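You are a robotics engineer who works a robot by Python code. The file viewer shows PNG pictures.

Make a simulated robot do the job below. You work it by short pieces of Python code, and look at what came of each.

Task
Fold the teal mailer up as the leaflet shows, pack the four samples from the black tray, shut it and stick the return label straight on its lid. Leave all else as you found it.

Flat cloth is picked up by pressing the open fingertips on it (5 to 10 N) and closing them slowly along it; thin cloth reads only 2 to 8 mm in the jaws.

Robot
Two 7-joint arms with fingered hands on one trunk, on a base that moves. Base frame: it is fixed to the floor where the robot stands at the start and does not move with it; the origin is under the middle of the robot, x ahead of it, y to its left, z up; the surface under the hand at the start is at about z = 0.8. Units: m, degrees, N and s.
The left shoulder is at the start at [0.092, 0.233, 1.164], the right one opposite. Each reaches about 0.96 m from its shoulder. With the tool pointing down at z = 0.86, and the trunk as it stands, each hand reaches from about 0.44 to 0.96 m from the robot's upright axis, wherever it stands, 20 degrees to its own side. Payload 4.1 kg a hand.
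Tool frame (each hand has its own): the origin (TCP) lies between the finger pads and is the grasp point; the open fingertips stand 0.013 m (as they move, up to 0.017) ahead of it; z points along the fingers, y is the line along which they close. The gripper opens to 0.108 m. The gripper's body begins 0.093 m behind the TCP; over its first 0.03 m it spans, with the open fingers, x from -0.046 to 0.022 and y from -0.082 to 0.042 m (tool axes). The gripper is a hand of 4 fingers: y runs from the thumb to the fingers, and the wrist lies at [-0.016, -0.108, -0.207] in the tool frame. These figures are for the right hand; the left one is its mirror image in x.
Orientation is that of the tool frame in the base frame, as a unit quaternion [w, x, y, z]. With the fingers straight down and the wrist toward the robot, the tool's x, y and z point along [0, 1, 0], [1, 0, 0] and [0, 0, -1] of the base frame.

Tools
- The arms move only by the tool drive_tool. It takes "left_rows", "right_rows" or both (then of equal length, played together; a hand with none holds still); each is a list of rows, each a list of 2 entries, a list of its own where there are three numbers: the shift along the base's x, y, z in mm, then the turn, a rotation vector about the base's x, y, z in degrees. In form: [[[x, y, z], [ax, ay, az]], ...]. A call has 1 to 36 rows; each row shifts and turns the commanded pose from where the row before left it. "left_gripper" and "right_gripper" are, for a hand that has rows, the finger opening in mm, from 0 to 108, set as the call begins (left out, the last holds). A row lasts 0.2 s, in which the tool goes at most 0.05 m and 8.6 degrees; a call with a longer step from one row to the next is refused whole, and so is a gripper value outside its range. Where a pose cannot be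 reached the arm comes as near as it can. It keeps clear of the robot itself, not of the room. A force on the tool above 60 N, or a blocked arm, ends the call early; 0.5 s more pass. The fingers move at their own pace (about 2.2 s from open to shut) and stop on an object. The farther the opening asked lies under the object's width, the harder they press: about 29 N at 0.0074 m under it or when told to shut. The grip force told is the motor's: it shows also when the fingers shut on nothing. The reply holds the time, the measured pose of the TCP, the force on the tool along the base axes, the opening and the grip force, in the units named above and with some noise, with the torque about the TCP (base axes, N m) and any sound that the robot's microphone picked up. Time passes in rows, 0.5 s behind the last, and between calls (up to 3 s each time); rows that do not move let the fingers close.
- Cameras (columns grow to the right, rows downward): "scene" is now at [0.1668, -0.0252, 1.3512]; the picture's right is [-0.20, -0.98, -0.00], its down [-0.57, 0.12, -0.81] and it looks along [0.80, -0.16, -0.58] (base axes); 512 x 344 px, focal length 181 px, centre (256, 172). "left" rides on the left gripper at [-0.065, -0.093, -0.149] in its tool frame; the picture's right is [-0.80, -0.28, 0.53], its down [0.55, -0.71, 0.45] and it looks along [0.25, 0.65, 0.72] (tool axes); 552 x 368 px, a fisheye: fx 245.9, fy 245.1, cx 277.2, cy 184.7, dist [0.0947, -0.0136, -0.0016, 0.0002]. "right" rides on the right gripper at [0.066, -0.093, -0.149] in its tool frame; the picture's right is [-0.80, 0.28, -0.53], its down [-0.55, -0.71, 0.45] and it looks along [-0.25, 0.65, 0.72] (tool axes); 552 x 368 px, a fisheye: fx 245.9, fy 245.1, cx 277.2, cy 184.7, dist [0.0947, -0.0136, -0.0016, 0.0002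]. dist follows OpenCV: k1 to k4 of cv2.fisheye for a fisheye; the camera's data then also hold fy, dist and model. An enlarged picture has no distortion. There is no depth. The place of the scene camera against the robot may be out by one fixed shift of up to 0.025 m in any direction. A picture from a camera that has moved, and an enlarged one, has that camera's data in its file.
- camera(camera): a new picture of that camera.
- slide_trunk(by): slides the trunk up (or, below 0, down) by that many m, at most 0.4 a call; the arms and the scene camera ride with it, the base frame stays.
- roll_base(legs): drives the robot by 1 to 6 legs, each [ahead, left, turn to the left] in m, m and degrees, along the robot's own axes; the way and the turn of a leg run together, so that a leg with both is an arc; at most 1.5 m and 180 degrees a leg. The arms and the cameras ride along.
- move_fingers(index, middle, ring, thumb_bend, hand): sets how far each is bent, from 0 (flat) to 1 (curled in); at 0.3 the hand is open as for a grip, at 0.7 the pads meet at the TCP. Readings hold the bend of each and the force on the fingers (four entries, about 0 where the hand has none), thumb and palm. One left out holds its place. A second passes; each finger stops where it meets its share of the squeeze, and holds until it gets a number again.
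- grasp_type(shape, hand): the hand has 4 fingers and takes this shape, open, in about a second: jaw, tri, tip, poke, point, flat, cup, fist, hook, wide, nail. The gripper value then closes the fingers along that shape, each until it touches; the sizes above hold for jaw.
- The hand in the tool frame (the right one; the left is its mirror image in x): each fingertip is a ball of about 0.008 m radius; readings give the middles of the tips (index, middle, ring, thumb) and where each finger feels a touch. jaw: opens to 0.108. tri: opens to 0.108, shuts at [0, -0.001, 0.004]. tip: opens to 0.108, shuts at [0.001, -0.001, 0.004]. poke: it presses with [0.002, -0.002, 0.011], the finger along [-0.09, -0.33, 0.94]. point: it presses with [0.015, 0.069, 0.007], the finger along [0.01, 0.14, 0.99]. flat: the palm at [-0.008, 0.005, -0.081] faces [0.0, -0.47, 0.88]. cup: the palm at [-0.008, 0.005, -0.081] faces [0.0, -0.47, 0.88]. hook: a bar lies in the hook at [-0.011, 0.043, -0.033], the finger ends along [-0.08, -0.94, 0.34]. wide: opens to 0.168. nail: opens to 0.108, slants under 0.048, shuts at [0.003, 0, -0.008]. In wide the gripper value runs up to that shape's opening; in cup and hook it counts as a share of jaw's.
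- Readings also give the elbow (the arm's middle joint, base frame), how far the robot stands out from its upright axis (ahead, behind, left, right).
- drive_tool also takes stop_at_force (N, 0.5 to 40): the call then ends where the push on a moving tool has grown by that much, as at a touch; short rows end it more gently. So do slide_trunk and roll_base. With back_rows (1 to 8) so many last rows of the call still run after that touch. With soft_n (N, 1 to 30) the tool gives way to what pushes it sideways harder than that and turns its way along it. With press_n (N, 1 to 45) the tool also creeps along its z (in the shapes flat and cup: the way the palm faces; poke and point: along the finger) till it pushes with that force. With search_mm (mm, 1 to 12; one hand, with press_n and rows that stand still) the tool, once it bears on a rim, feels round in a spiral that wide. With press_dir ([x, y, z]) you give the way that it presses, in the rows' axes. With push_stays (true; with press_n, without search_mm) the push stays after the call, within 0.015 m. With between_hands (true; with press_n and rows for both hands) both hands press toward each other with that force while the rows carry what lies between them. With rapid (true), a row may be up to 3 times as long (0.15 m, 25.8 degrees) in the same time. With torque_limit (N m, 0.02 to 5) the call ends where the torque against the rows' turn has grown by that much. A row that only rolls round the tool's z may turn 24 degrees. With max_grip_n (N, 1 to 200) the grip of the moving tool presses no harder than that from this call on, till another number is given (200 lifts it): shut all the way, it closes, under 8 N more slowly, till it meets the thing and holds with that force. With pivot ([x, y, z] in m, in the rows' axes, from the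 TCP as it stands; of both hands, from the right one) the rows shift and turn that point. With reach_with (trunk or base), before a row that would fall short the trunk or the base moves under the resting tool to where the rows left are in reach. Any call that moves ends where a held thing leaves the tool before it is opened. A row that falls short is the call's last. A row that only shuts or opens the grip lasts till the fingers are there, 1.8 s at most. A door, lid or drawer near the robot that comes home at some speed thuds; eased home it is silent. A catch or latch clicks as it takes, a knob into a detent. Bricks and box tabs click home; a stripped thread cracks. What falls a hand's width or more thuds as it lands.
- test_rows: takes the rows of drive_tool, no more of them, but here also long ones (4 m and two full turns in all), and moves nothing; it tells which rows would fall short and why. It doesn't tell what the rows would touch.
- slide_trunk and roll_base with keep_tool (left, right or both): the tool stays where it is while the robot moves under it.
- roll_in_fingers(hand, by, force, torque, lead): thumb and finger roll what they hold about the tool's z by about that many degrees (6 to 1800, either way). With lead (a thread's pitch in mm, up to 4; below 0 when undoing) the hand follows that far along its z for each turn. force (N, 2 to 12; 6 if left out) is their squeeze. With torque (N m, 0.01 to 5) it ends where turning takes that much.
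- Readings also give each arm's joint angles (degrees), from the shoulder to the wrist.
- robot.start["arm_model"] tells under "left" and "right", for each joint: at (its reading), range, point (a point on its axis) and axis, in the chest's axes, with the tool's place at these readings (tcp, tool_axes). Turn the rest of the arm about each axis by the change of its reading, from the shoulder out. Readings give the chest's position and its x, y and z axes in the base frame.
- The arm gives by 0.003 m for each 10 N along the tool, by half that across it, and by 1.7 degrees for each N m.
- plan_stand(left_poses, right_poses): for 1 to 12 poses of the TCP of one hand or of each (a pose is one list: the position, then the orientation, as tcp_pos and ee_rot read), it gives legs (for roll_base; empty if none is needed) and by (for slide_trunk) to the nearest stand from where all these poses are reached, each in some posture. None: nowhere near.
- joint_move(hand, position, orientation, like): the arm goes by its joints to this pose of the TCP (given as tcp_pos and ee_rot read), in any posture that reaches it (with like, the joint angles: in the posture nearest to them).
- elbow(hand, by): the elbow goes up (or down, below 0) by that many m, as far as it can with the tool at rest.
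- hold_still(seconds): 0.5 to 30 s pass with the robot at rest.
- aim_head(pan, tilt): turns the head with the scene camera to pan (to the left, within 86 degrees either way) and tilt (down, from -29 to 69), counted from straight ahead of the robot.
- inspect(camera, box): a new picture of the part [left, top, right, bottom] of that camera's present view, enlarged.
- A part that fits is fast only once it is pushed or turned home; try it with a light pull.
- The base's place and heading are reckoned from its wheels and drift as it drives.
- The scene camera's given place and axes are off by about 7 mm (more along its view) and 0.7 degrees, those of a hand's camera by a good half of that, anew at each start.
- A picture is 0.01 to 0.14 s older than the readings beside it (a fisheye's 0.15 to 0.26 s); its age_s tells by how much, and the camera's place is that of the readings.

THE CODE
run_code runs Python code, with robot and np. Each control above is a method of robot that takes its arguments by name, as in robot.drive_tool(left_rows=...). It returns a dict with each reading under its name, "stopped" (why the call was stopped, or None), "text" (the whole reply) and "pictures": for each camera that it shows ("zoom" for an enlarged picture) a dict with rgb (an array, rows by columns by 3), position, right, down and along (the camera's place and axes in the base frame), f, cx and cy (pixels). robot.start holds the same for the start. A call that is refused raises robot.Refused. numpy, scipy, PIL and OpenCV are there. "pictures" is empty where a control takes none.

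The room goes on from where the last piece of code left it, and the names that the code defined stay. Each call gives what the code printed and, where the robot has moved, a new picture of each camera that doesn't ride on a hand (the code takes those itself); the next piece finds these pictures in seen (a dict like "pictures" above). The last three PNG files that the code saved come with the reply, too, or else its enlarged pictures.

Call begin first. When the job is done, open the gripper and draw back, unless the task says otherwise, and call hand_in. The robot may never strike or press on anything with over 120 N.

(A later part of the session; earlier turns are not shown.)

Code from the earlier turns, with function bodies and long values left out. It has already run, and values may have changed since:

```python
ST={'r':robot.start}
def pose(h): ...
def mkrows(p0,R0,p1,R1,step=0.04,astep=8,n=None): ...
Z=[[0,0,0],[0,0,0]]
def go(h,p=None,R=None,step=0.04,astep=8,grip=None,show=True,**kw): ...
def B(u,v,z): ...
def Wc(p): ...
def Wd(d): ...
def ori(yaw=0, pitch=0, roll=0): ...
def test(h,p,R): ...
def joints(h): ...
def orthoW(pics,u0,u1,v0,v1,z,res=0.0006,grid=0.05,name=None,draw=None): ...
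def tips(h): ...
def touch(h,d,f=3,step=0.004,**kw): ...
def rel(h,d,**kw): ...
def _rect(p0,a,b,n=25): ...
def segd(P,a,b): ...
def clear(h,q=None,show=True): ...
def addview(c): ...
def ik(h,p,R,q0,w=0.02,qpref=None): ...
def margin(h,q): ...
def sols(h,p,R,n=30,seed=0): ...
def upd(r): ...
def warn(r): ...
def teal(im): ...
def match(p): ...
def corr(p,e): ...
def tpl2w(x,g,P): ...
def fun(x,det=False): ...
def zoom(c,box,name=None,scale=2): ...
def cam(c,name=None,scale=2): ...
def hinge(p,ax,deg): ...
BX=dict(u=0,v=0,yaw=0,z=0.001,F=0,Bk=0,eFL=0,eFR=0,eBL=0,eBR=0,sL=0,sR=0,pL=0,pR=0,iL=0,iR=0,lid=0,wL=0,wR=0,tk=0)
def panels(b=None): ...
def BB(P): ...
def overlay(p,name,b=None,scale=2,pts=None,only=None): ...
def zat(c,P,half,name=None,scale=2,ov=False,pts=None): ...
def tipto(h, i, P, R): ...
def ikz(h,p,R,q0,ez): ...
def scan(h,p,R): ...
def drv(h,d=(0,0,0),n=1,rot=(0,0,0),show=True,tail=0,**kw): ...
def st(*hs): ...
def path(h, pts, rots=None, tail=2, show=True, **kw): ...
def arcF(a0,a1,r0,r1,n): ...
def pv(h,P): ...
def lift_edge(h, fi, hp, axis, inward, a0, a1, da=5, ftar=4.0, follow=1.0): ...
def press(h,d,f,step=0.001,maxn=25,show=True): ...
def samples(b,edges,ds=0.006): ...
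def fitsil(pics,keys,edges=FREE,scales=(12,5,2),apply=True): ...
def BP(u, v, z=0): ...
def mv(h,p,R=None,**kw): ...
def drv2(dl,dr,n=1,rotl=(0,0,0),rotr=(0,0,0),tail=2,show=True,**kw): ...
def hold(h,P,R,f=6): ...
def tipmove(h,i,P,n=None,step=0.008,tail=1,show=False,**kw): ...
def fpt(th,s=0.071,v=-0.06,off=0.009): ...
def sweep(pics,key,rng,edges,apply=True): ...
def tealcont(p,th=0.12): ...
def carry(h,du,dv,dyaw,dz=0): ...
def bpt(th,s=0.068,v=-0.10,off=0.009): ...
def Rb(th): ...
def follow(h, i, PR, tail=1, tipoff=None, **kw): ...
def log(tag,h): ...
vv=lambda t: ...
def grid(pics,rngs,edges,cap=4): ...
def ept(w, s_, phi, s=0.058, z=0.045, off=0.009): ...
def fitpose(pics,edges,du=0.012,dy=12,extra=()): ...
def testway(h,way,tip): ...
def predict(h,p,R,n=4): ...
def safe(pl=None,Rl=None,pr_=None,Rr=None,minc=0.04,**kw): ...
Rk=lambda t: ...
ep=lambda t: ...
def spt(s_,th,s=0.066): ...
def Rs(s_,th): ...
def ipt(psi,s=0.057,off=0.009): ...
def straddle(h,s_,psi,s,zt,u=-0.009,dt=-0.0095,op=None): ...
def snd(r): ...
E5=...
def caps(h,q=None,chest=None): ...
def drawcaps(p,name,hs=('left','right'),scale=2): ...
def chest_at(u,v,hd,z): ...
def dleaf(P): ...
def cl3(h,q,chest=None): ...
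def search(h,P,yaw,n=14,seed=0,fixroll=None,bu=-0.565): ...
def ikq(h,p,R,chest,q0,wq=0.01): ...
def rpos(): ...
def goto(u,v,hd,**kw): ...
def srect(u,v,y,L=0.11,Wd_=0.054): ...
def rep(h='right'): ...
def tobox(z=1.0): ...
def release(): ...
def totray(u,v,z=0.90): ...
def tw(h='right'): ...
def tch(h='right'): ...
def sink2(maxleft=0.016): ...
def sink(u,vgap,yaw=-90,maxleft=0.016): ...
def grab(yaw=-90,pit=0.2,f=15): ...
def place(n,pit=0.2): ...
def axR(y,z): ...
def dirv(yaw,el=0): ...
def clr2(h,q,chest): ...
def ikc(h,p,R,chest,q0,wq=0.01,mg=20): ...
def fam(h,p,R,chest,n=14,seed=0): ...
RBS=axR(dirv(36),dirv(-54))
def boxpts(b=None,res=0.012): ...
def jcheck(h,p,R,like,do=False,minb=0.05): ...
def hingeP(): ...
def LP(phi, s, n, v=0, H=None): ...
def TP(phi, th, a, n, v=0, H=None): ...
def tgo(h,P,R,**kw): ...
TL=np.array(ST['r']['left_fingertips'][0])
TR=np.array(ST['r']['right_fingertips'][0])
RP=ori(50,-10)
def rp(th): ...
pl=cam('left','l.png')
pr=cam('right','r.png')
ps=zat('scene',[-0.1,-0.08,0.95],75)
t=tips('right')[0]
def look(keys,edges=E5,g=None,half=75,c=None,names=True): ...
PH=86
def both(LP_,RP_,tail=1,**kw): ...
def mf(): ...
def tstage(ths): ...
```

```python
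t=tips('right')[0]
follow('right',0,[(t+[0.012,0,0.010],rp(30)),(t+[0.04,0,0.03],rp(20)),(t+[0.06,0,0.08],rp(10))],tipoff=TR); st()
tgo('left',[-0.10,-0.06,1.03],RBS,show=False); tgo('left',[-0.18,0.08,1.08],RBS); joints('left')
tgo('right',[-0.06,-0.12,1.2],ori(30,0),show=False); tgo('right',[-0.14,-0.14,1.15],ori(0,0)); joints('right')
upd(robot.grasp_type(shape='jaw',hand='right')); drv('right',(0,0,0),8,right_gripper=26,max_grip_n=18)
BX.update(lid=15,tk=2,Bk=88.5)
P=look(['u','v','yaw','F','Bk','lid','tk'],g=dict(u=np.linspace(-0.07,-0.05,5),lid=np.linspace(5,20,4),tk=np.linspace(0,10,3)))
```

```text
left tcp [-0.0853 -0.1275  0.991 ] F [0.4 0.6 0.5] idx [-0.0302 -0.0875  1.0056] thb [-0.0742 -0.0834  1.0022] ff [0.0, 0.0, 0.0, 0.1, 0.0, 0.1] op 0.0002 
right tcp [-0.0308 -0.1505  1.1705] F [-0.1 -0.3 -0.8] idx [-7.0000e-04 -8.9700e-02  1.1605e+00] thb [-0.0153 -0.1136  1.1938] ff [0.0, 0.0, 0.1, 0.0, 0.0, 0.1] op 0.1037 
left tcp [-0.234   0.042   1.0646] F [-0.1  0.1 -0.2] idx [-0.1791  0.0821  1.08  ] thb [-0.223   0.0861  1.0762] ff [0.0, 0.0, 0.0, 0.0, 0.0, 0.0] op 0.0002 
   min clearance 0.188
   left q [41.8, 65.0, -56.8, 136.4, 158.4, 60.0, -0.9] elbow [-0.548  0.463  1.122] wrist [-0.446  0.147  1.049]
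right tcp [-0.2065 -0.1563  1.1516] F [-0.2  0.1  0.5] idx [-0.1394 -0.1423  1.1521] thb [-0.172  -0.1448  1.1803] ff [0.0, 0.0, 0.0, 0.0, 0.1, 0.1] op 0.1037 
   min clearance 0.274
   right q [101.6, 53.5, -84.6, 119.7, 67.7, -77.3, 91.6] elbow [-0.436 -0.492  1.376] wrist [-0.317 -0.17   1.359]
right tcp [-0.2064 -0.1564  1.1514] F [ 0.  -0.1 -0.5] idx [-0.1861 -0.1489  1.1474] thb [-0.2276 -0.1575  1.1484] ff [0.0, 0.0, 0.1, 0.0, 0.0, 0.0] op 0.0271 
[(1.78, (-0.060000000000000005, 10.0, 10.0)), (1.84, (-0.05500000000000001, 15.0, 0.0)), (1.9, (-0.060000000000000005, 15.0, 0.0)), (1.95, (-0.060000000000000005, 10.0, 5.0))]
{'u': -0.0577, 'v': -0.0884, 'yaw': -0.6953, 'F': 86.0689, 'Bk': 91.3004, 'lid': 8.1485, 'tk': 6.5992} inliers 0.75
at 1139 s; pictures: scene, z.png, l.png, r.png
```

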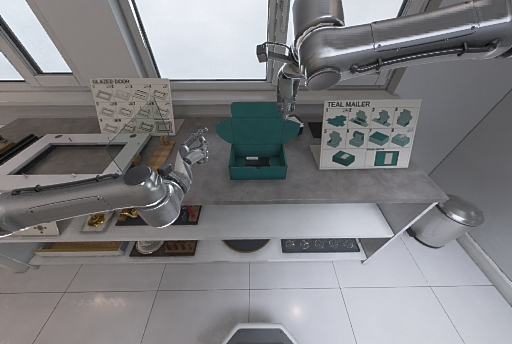

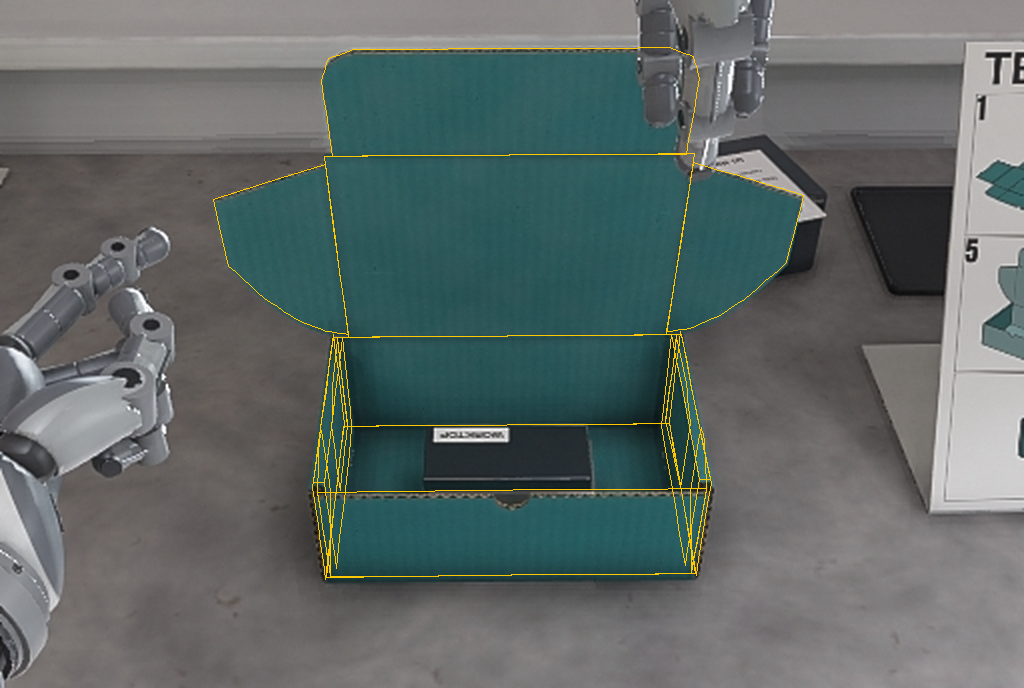

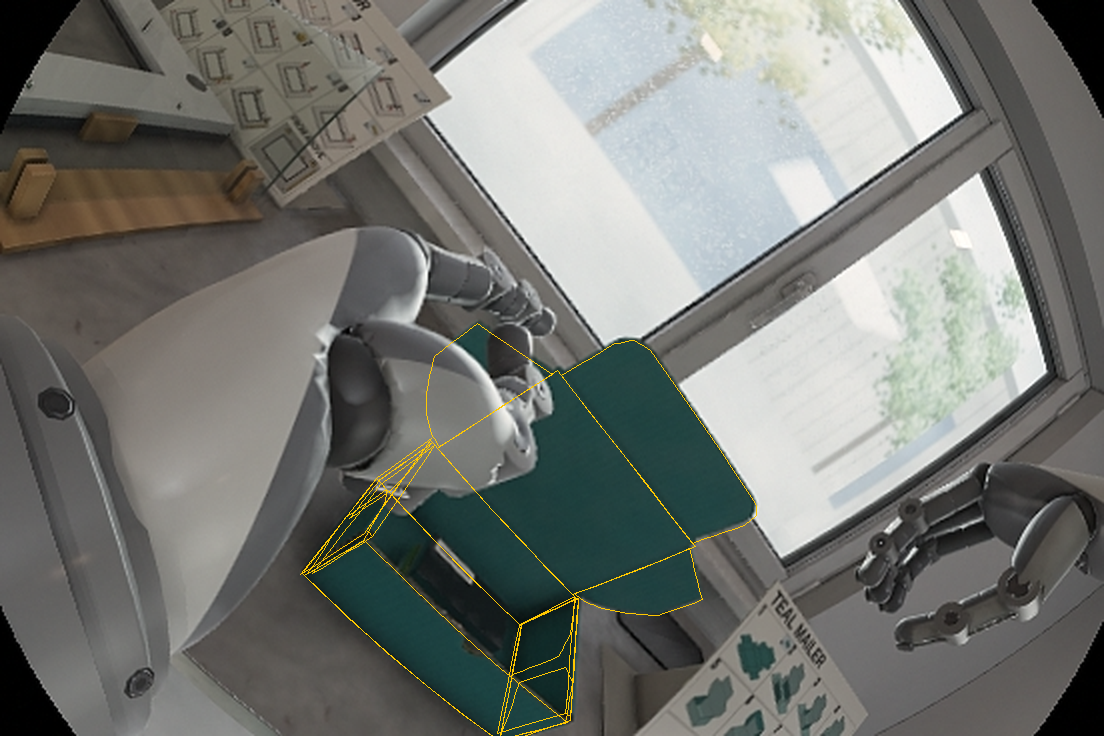

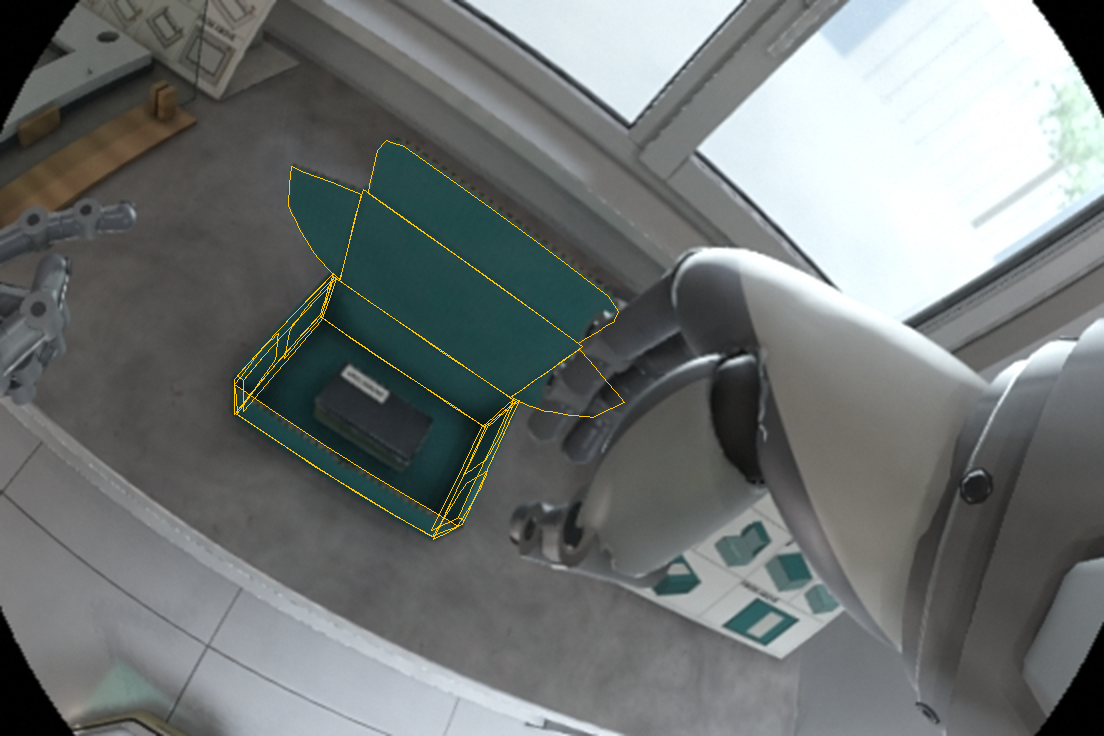

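```python
BX['u']=-0.0595
Pw=BP(-0.081,0.005,0.060)
mv('right',BB(Pw+[0,0,0.07]),ori(BX['yaw']),show=False); mv('right',BB(Pw),ori(BX['yaw'])); joints('right')
drv('right',(0,0,0),6,right_gripper=0,max_grip_n=18); tch()
carry('right',-0.140-BX['u'],-0.100-BX['v'],-BX['yaw'])
drv('right',(0,0,0),5,right_gripper=26)
drv('right',(0,0,0.06),3)
mv('right',B(-0.22,-0.1,1.1),ori(0))
P=look(['u','v','yaw','F','Bk','lid','tk'],g=dict(u=BX['u']+np.linspace(-0.008,0.008,5),v=BX['v']+np.linspace(-0.008,0.008,5),yaw=np.linspace(-3,3,5)))
```

```text
right tcp [-0.1411 -0.0827  0.8585] F [-0.8  0.2 -0.4] idx [-0.1208 -0.0754  0.8545] thb [-0.1637 -0.0839  0.8554] ff [0.0, 0.0, 0.0, 0.2, 0.0, 0.1] op 0.0271 
   min clearance 0.243
   right q [77.1, 28.3, -96.7, 91.3, 38.2, -64.2, 99.2] elbow [-0.385 -0.391  1.179] wrist [-0.253 -0.096  1.068]
right tcp [-0.1406 -0.0827  0.8581] F [ 1.2  0.7 -0.3] idx [-0.1358 -0.0745  0.8548] thb [-0.1503 -0.0816  0.8548] ff [8.9, 5.2, 2.6, 0.1, 15.8, 0.0] op 0.0 
    touch W [[-0.1404, -0.0748, 0.8535], [-0.1403, -0.0928, 0.8539], [-0.1408, -0.1105, 0.8582], [-0.1437, -0.0818, 0.8552]]
right tcp [-0.2183 -0.0949  0.859 ] F [ 0.7  1.2 -0.8] idx [-0.2135 -0.0867  0.8557] thb [-0.228  -0.0939  0.8557] ff [9.1, 4.9, 1.8, 0.0, 15.6, 0.0] op 0.0 
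   clear right {}
right tcp [-0.2214 -0.0946  0.8603] F [-0.1  1.1  0.4] idx [-0.2018 -0.0858  0.8561] thb [-0.2435 -0.095   0.857 ] ff [0.0, 0.0, 0.0, 0.0, 0.0, 0.0] op 0.0255 
right tcp [-0.2199 -0.095   0.919 ] F [ 0.6 -0.9 -0.4] idx [-0.2003 -0.0862  0.9148] thb [-0.242  -0.0955  0.9157] ff [0.0, 0.0, 0.1, 0.0, 0.0, 0.1] op 0.0255 
right tcp [-0.2207 -0.099   1.101 ] F [ 0.4  0.9 -0.4] idx [-0.2011 -0.0902  1.0968] thb [-0.2428 -0.0995  1.0977] ff [0.1, 0.0, 0.0, 0.0, 0.0, 0.0] op 0.0255 
   min clearance 0.283
[(2.66, (-0.14, -0.1, -3.0)), (2.72, (-0.14, -0.1, -1.5)), (2.82, (-0.14, -0.10400000000000001, -1.5)), (2.84, (-0.136, -0.1, -1.5))]
{'u': -0.1403, 'v': -0.1014, 'yaw': -2.1564, 'F': 84.0729, 'Bk': 89.6752, 'lid': 9.6254, 'tk': 4.7627} inliers 0.6
at 1154 s; pictures: scene, z.png, l.png, r.png
```

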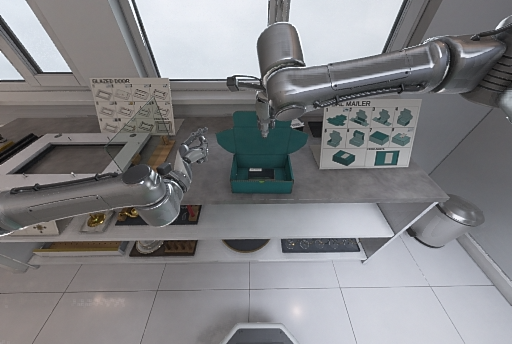

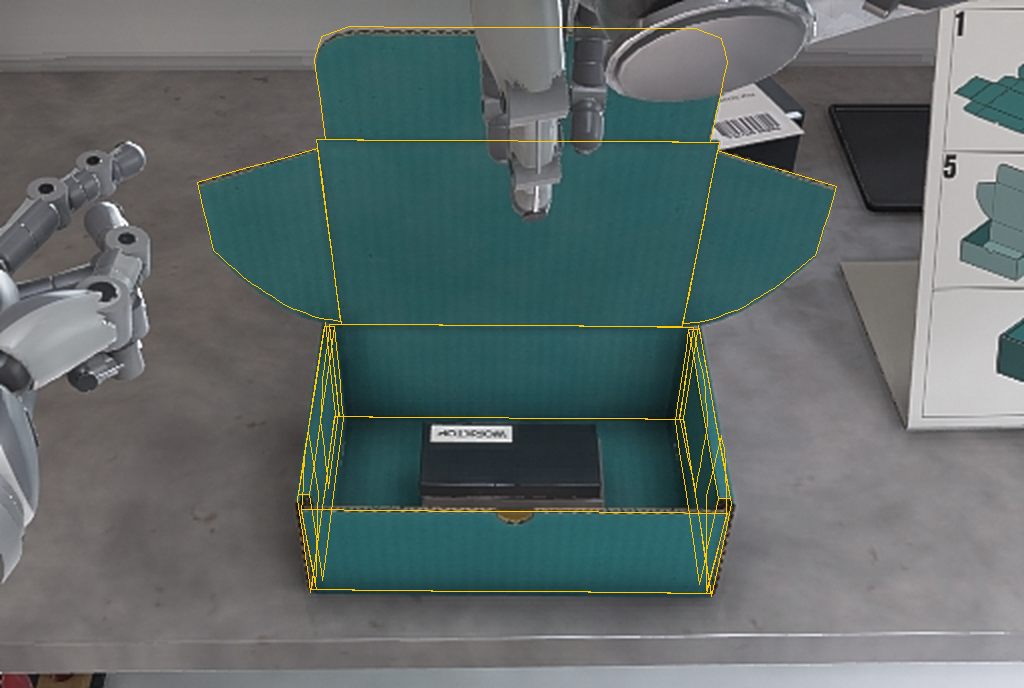

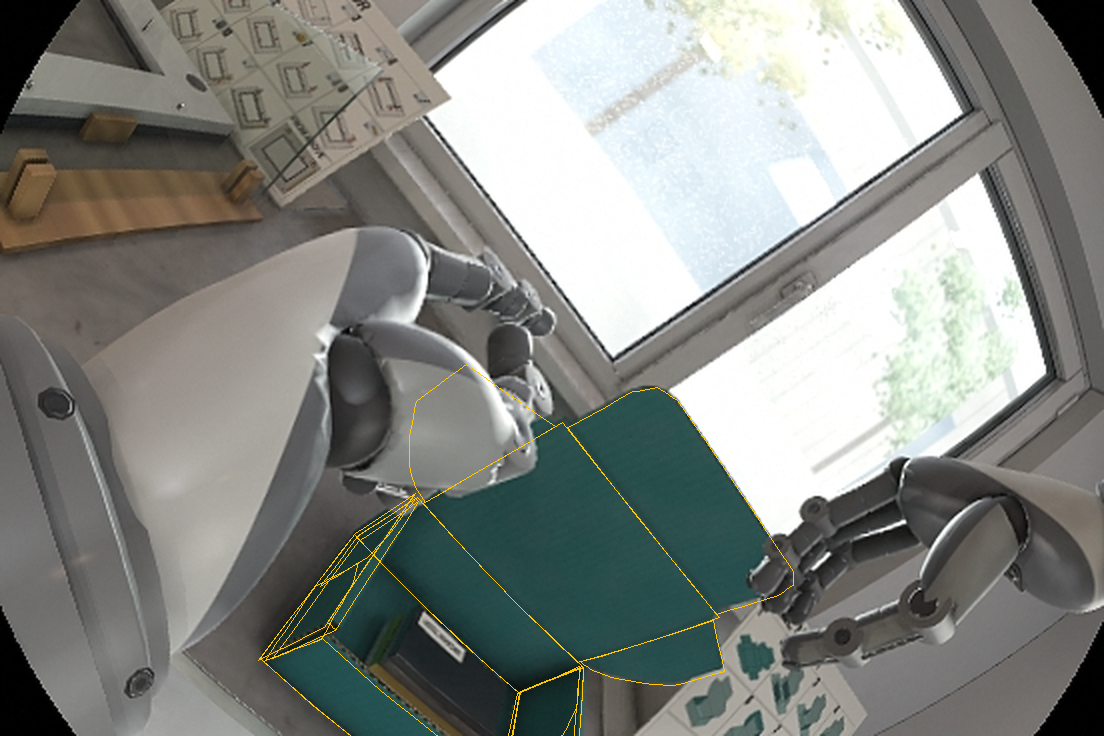

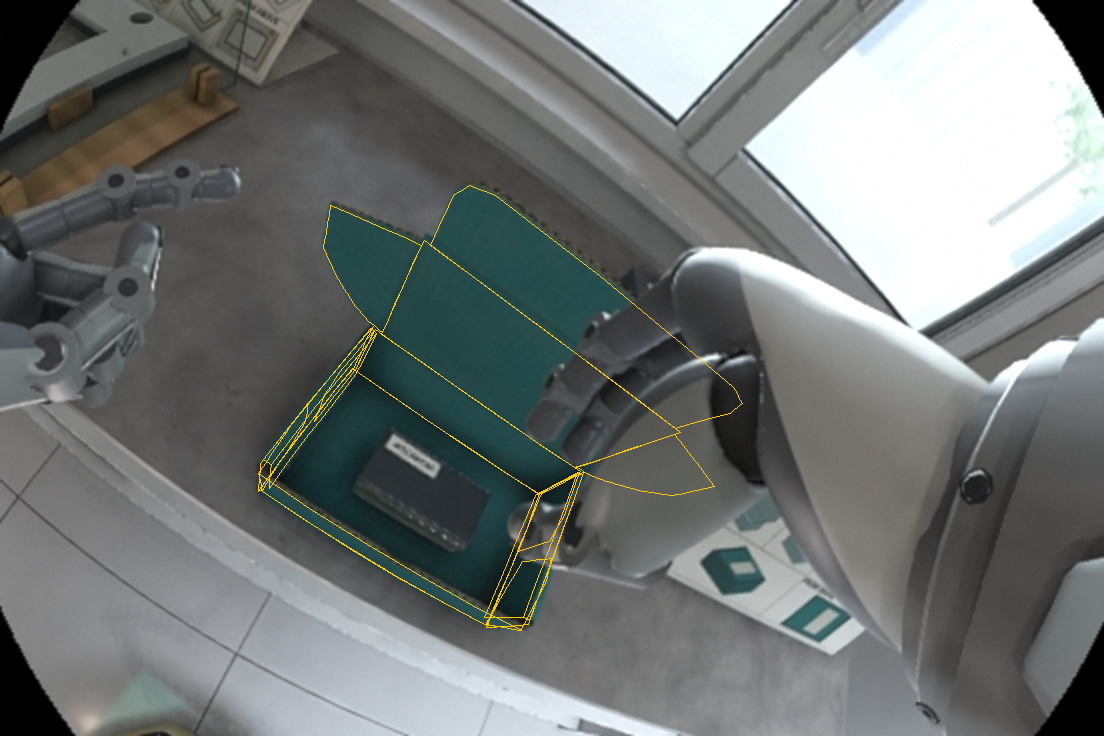

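```python
def phi(): return 180-BX['Bk']-BX['lid']
def anchor(h,v,a=0.036,ph=89,grip=25):
    y=BX['yaw']; p0=phi(); th=BX['tk']; pit=90-(p0-th)
    mv(h,BB(TP(p0,th,0.125,0,v)),ori(y,pit),show=False,**{h+'_gripper':36})
    mv(h,BB(TP(p0,th,a,0,v)),ori(y,pit),show=False)
    drv(h,(0,0,0),7,**{h+'_gripper':0},max_grip_n=grip); tch(h)
    go(h,BB(TP(ph,th,a,0,v)),ori(y,90-(ph-th)),step=0.008,show=False); st(h); joints(h)
    BX['lid']=180-BX['Bk']-ph
mv('right',B(-0.2,-0.07,1.17),ori(0),show=False)
anchor('right',0.04)
upd(robot.grasp_type(shape='jaw',hand='left')); drv('left',(0,0,0),6,left_gripper=100); print(ST['r']['left_fingertips'])
def WP(sg,al,s,d,n,ph=None):  # wing point; sg=+1 left; n toward inner face
    ph=phi() if ph is None else ph; t=np.radians(al)
    return LP(ph,s,d*np.sin(t)+n*np.cos(t),sg*(0.1095+d*np.cos(t)-n*np.sin(t)))
def RWG(sg,al,tilt=25):
    yw=BX['yaw']-sg*(92-max(0,al-40)*0.33); return axR(dirv(yw+sg*90),dirv(yw,-tilt))
TJ={'left':np.array(ST['r']['left_fingertips'][0])}
q=np.array([72,61,-98,94,76,13,85.])
for al in (0,40,80,130):
    R=RWG(1,al); p=BB(WP(1,al,0.106,0.047,-0.0095))-R.apply(TJ['left']); q,e=ik('left',p,R,q); print(al,Wc(p).round(3),q.round(0),round(e,1)); clear('left',q)
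```

```text
right tcp [-0.0961 -0.0644  1.0648] F [-0.9 -1.   0.2] idx [-0.0912 -0.0548  1.0605] thb [-0.1054 -0.0619  1.0593] ff [15.2, 4.3, 5.7, 0.1, 24.6, 0.1] op 0.0001 
    touch W [[-0.097, -0.0538, 1.0606], [-0.0971, -0.0754, 1.0605], [-0.0979, -0.0913, 1.0635], [-0.1005, -0.0631, 1.0607]]
right tcp [-0.0676 -0.0651  1.068 ] F [-0.8 -0.7 -0.1] idx [-0.0637 -0.0561  1.0635] thb [-0.0776 -0.0627  1.0638] ff [15.2, 4.0, 5.1, 0.0, 24.7, 0.1] op 0.0001 
   right q [92.8, 30.6, -85.9, 87.2, 53.0, -71.0, 86.7] elbow [-0.376 -0.37   1.284] wrist [-0.202 -0.075  1.265]
left tcp [-0.234   0.0422  1.0629] F [ 0.8  0.  -0.2] idx [-0.1864  0.0712  1.0717] thb [-0.2787  0.0059  1.0551] ff [0.0, 0.1, 0.0, 0.0, 0.0, 0.0] op 0.1037 
[[-0.0084, 0.0556, 0.0045], [0.0101, 0.0575, 0.0032], [0.0282, 0.0583, 0.0], [0.0074, -0.0576, 0.0032]]
0 [-0.105  0.063  0.982] [  76.   61. -106.   93.   69.   19.   93.] 0.0
   clear left {'glass': (0.046, 'wrist')}
40 [-0.138  0.06   0.982] [ 71.  65. -97. 101.  77.  12.  81.] 0.0
   clear left {'glass': (0.057, 'wrist')}
80 [-0.162  0.023  0.981] [ 32.  52. -47. 110.  26. -25. 109.] 0.0
   clear left {'glass': (0.153, 'wrist')}
130 [-0.158 -0.033  0.982] [ 28.  33. -42. 112.  -0. -49. 121.] 0.0
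   clear left {}
at 1165 s; pictures: scene
```

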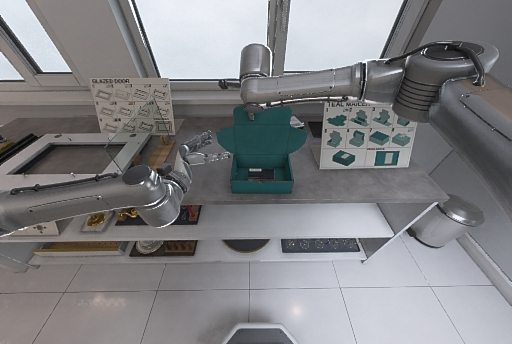

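```python
def RWG(sg,al,tilt=34):
    yw=BX['yaw']-sg*(88-max(0,al-40)*0.28); return axR(dirv(yw+sg*90),dirv(yw,-tilt))
def wgo(h,P,R,**kw): return mv(h,BB(P)-R.apply(TJ[h]),R,**kw)
R0=RWG(1,0)
wgo('left',WP(1,0,0.21,0.06,0.08),R0); joints('left'); clear('left')
wgo('left',WP(1,0,0.19,0.047,-0.025),R0); joints('left'); clear('left')
wgo('left',WP(1,0,0.108,0.044,-0.022),R0); joints('left'); clear('left'); print(tips('left').round(3))
P=look(['u','v','yaw','Bk','lid'])
```

```text
left tcp [-0.1984  0.0756  1.0882] F [0.3 0.1 0.2] idx [-0.1433  0.0669  1.0917] thb [-0.2561  0.0771  1.0806] ff [0.1, 0.0, 0.0, 0.1, 0.1, 0.0] op 0.1037 
   min clearance 0.153
   left q [106.3, 76.2, -116.1, 115.8, 164.5, 3.6, 8.7] elbow [-0.523  0.432  1.39 ] wrist [-0.308  0.26   1.191]
   clear left {'glass': (0.153, 'wrist')}
left tcp [-0.0898  0.0606  1.0659] F [ 0.3 -0.4  0.4] idx [-0.0346  0.0519  1.07  ] thb [-0.1474  0.0621  1.0579] ff [0.0, 0.0, 0.0, 0.1, 0.1, 0.0] op 0.1037 
   min clearance 0.125
   left q [95.1, 65.2, -105.7, 98.0, 137.4, -1.7, 33.6] elbow [-0.461  0.393  1.337] wrist [-0.202  0.242  1.172]
   clear left {'glass': (0.125, 'wrist')}
left tcp [-0.0934  0.0567  0.9862] F [-0.7  0.4 -0.9] idx [-0.0382  0.0476  0.9902] thb [-0.151   0.0587  0.9783] ff [0.0, 0.0, 0.1, 0.0, 0.0, 0.0] op 0.1037 
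   min clearance 0.085
   left q [83.6, 61.8, -100.3, 95.6, 132.1, 1.4, 31.4] elbow [-0.447  0.393  1.276] wrist [-0.203  0.239  1.092]
   clear left {'glass': (0.085, 'wrist')}
[[-0.038  0.048  0.99 ]
 [-0.036  0.059  0.976]
 [-0.035  0.072  0.963]
 [-0.151  0.059  0.978]]
{'u': -0.1372, 'v': -0.1012, 'yaw': -1.6067, 'Bk': 91.4876, 'lid': 1.0971} inliers 0.53
at 1172 s; pictures: scene, z.png, l.png, r.png
```

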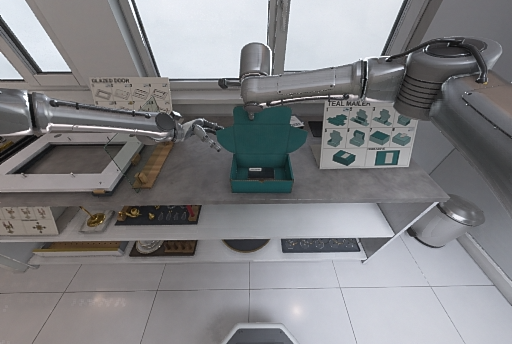

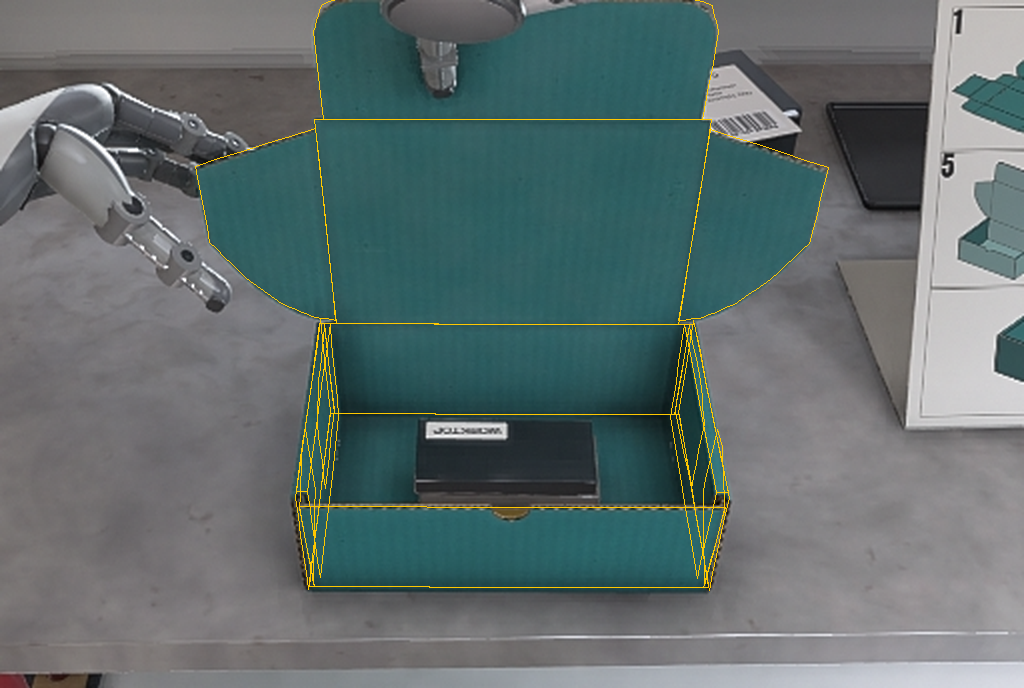

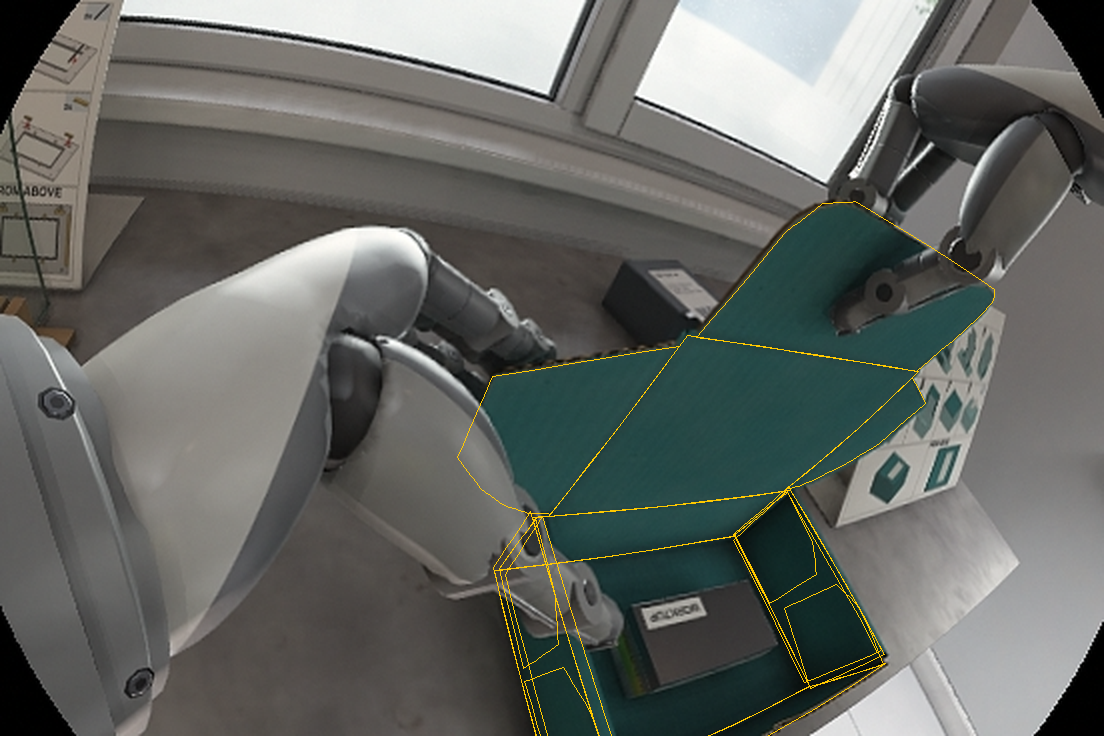

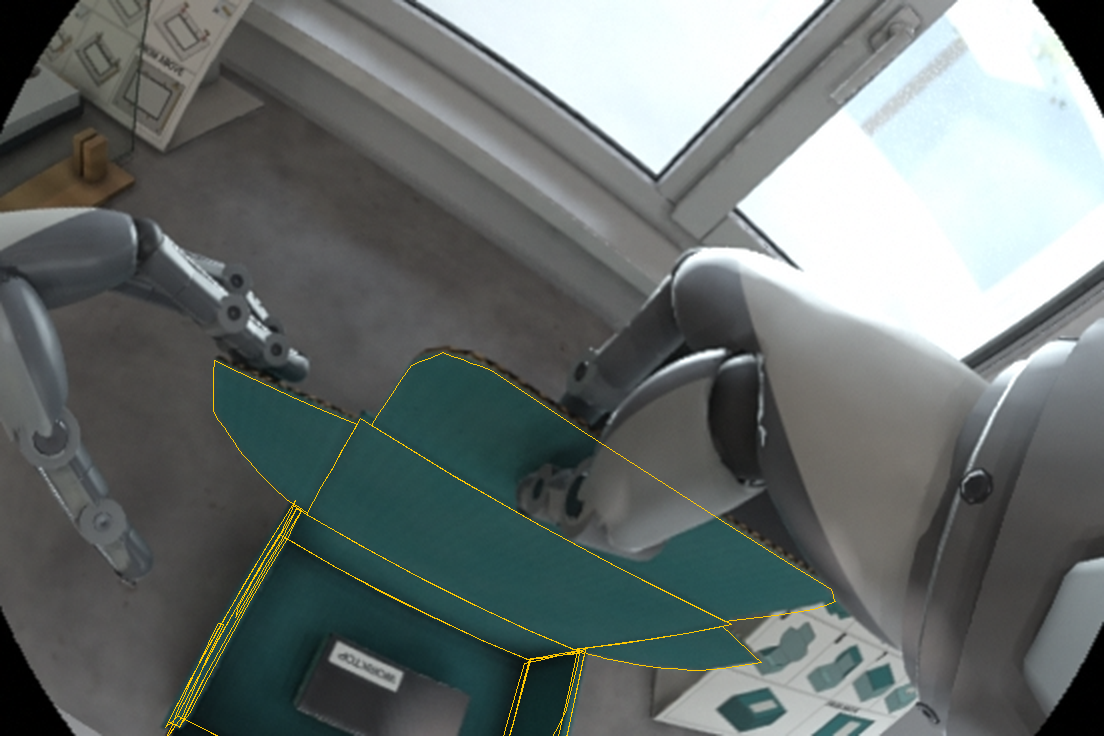

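```python
BX.update(u=-0.139,Bk=90,lid=2)
drv('right',(0,0,0),5,press_n=3,push_stays=True)
def wstage(h,als,s=0.106):
    sg=1 if h=='left' else -1
    follow(h,0,[(WP(sg,a,s,0.044+0.008*min(1,a/70),-0.0095),RWG(sg,a)) for a in als],tipoff=TJ[h],tail=2); st(); mf(); clear(h)
wstage('left',[0,10,20,30]); wstage('left',[40,50,60,70])
BX['wL']=65
P=look(['u','v','yaw','lid','wL'],g=dict(wL=np.linspace(40,80,9),yaw=BX['yaw']+np.linspace(-2,8,6)))
```

```text
right tcp [-0.0677 -0.065   1.0676] F [-0.3 -0.6  3.3] idx [-0.0643 -0.0559  1.0624] thb [-0.0777 -0.0626  1.0634] ff [14.8, 4.5, 5.1, 0.0, 23.9, 0.0] op 0.0001 
left tcp [-0.1339  0.0605  0.9843] F [1.8 0.1 1.2] idx [-0.0722  0.0532  0.9889] thb [-0.1915  0.0615  0.9763] ff [1.7, 1.0, 0.0, 0.0, 0.1, 0.1] op 0.1015 
right tcp [-0.0675 -0.065   1.0677] F [-1.9 -0.9  3.5] idx [-0.0641 -0.0559  1.0625] thb [-0.0775 -0.0625  1.0635] ff [14.4, 4.1, 4.8, 0.0, 24.6, 0.0] op 0.0001 
    meanF [[1.7, 0.5, 0.1], [-1.5, -1.0, 2.9]]
   clear left {'glass': (0.093, 'wrist')}
left tcp [-0.165   0.0339  0.9811] F [1.9 0.3 0.5] idx [-0.1074  0.0342  0.9869] thb [-0.222   0.0264  0.9728] ff [2.1, 0.1, 0.1, 0.0, 0.1, 0.0] op 0.1004 
right tcp [-0.0676 -0.0649  1.0677] F [-2.2 -0.5  2.8] idx [-0.0643 -0.0558  1.0625] thb [-0.0777 -0.0625  1.0635] ff [14.2, 3.5, 4.6, 0.0, 23.8, 0.1] op 0.0001 
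    meanF [[1.5, 1.6, 0.8], [-1.9, -1.1, 2.7]]
   clear left {'glass': (0.164, 'wrist')}
[(2.36, (70.0, -1.6067)), (2.4, (65.0, -1.6067)), (2.57, (75.0, -1.6067)), (2.61, (60.0, -1.6067))]
{'u': -0.1377, 'v': -0.1013, 'yaw': -1.6262, 'lid': 2.9902, 'wL': 67.6853} inliers 0.65
at 1177 s; pictures: scene, z.png, l.png, r.png
```

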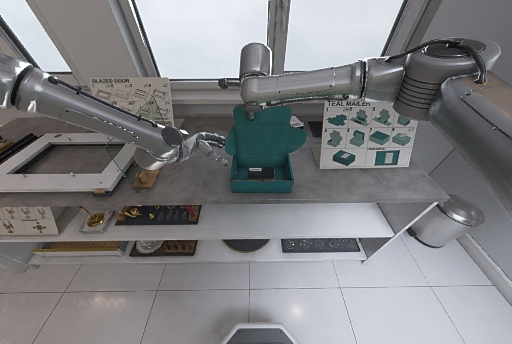

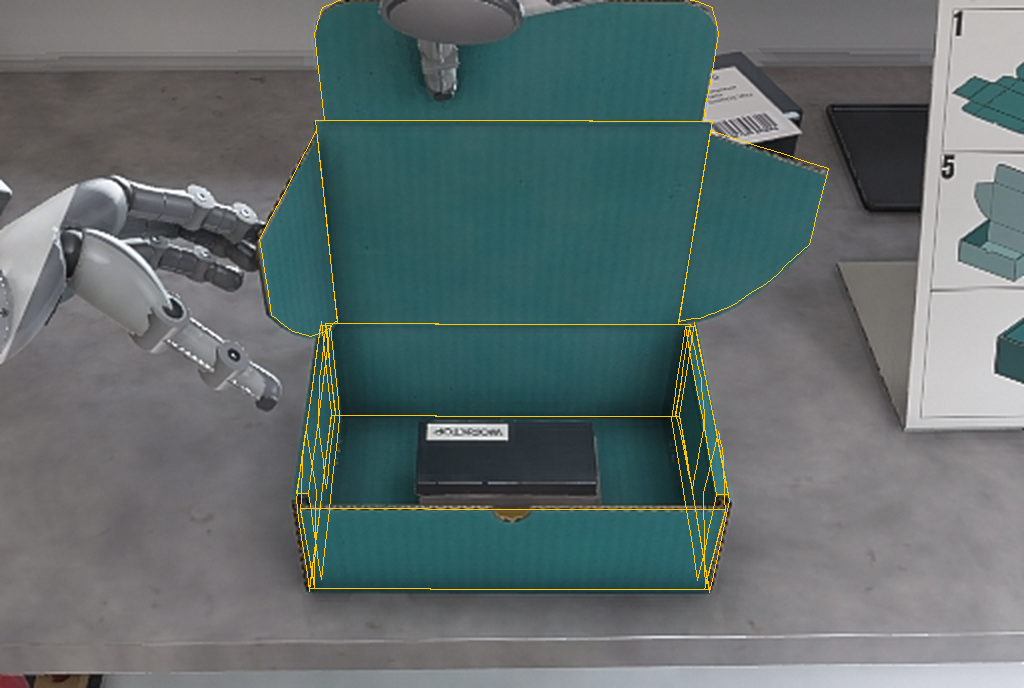

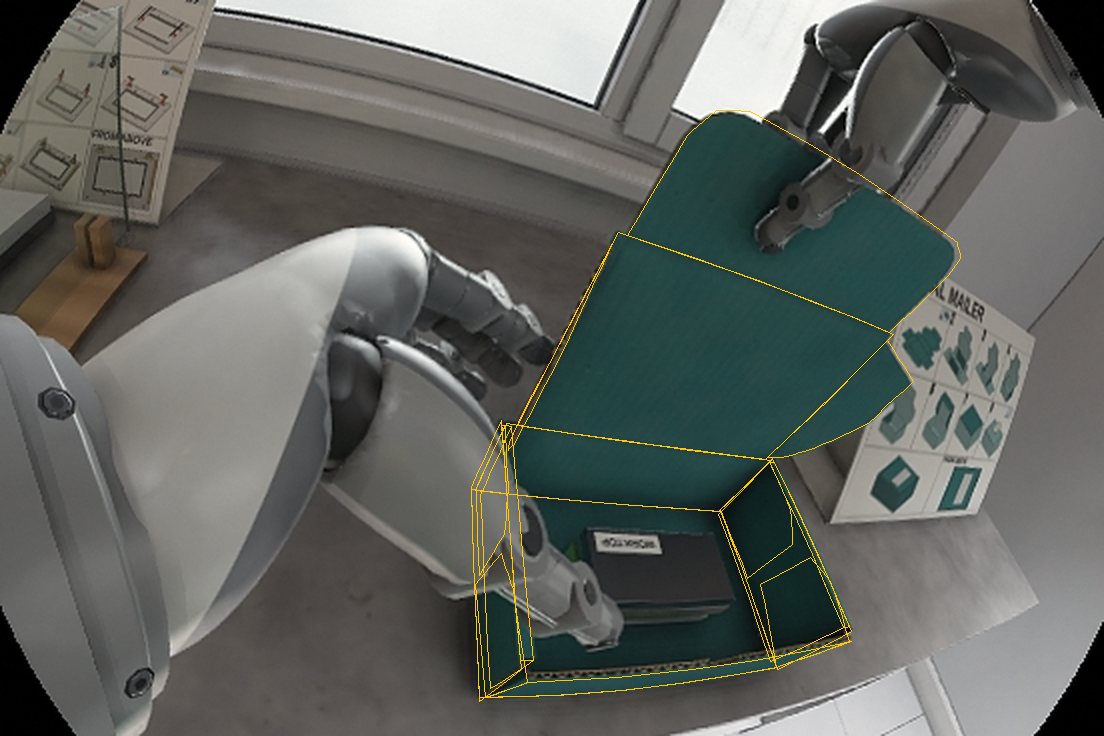

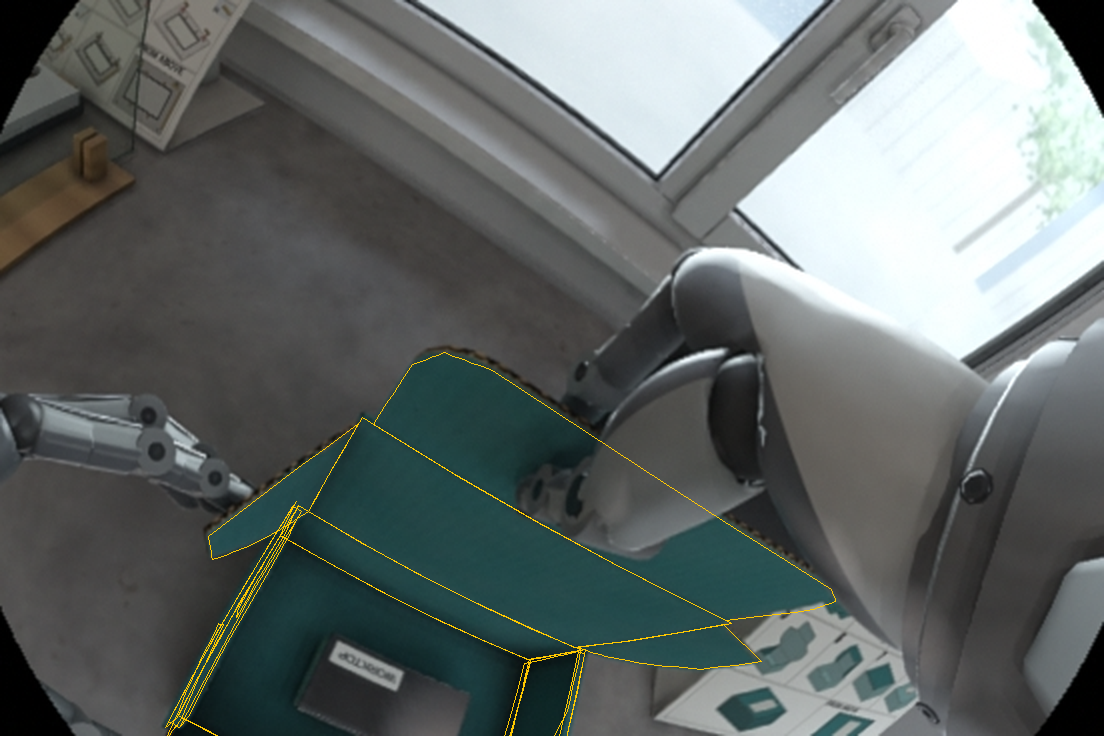

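```python
wstage('left',[80,90,100,110,116,122])
BX['wL']=118
P=look(['u','v','yaw','lid','wL'],g=dict(wL=np.linspace(100,130,7)),names=False); overlay(P[0],'z0.png')
def wback(h,als,s=0.106):
    sg=1 if h=='left' else -1
    follow(h,0,[(WP(sg,a,s,0.052,-0.0095),RWG(sg,a)) for a in als],tipoff=TJ[h],tail=2); st(h)
wback('left',[110,95,80,65,55])
BX['wL']=85
P=look(['u','v','yaw','lid','wL'],g=dict(wL=np.linspace(70,110,9)),names=False); overlay(P[0],'z.png'); overlay(P[2],'r.png')
```

```text
!! left hand out of reach, approached as far as the arm can: row 4 (row 4: joint 3, 5 at its end (1 is at the shoulder); short by 0.006 m and 1.0 degrees)
left tcp [-0.172  -0.0073  0.9819] F [-0.2  1.1 -0.2] idx [-0.1149  0.0037  0.9855] thb [-0.2271 -0.0244  0.9745] ff [1.9, 0.0, 0.0, 0.1, 0.0, 0.0] op 0.1002 
right tcp [-0.0675 -0.0665  1.0667] F [ 0.1 -1.7  3.3] idx [-0.0641 -0.0574  1.0615] thb [-0.0775 -0.0641  1.0625] ff [14.6, 3.7, 4.8, 0.1, 23.1, 0.1] op 0.0001 
    meanF []
   clear left {}
[(2.43, (105.0,)), (2.49, (100.0,)), (2.59, (110.0,)), (2.7, (115.0,))]
{'u': -0.1373, 'v': -0.1018, 'yaw': -1.7246, 'lid': 2.5805, 'wL': 103.82} inliers 0.61
  !! left hand out of reach, approached as far as the arm can: row 1 (row 1: joint 3, 5 at its end (1 is at the shoulder); short by 0.005 m and 1.0 degrees)
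left tcp [-0.1722 -0.0092  0.9806] F [-0.4  1.   0.1] idx [-1.153e-01  6.000e-04  9.849e-01] thb [-0.2271 -0.0265  0.9728] ff [1.5, 0.0, 0.0, 0.0, 0.0, 0.1] op 0.1015 
[(2.4, (105.0,)), (2.45, (100.0,)), (2.46, (110.0,)), (2.57, (90.0,))]
{'u': -0.1366, 'v': -0.102, 'yaw': -1.9185, 'lid': 2.8443, 'wL': 106.6766} inliers 0.63
at 1179 s; pictures: scene, z0.png, z.png, r.png
```

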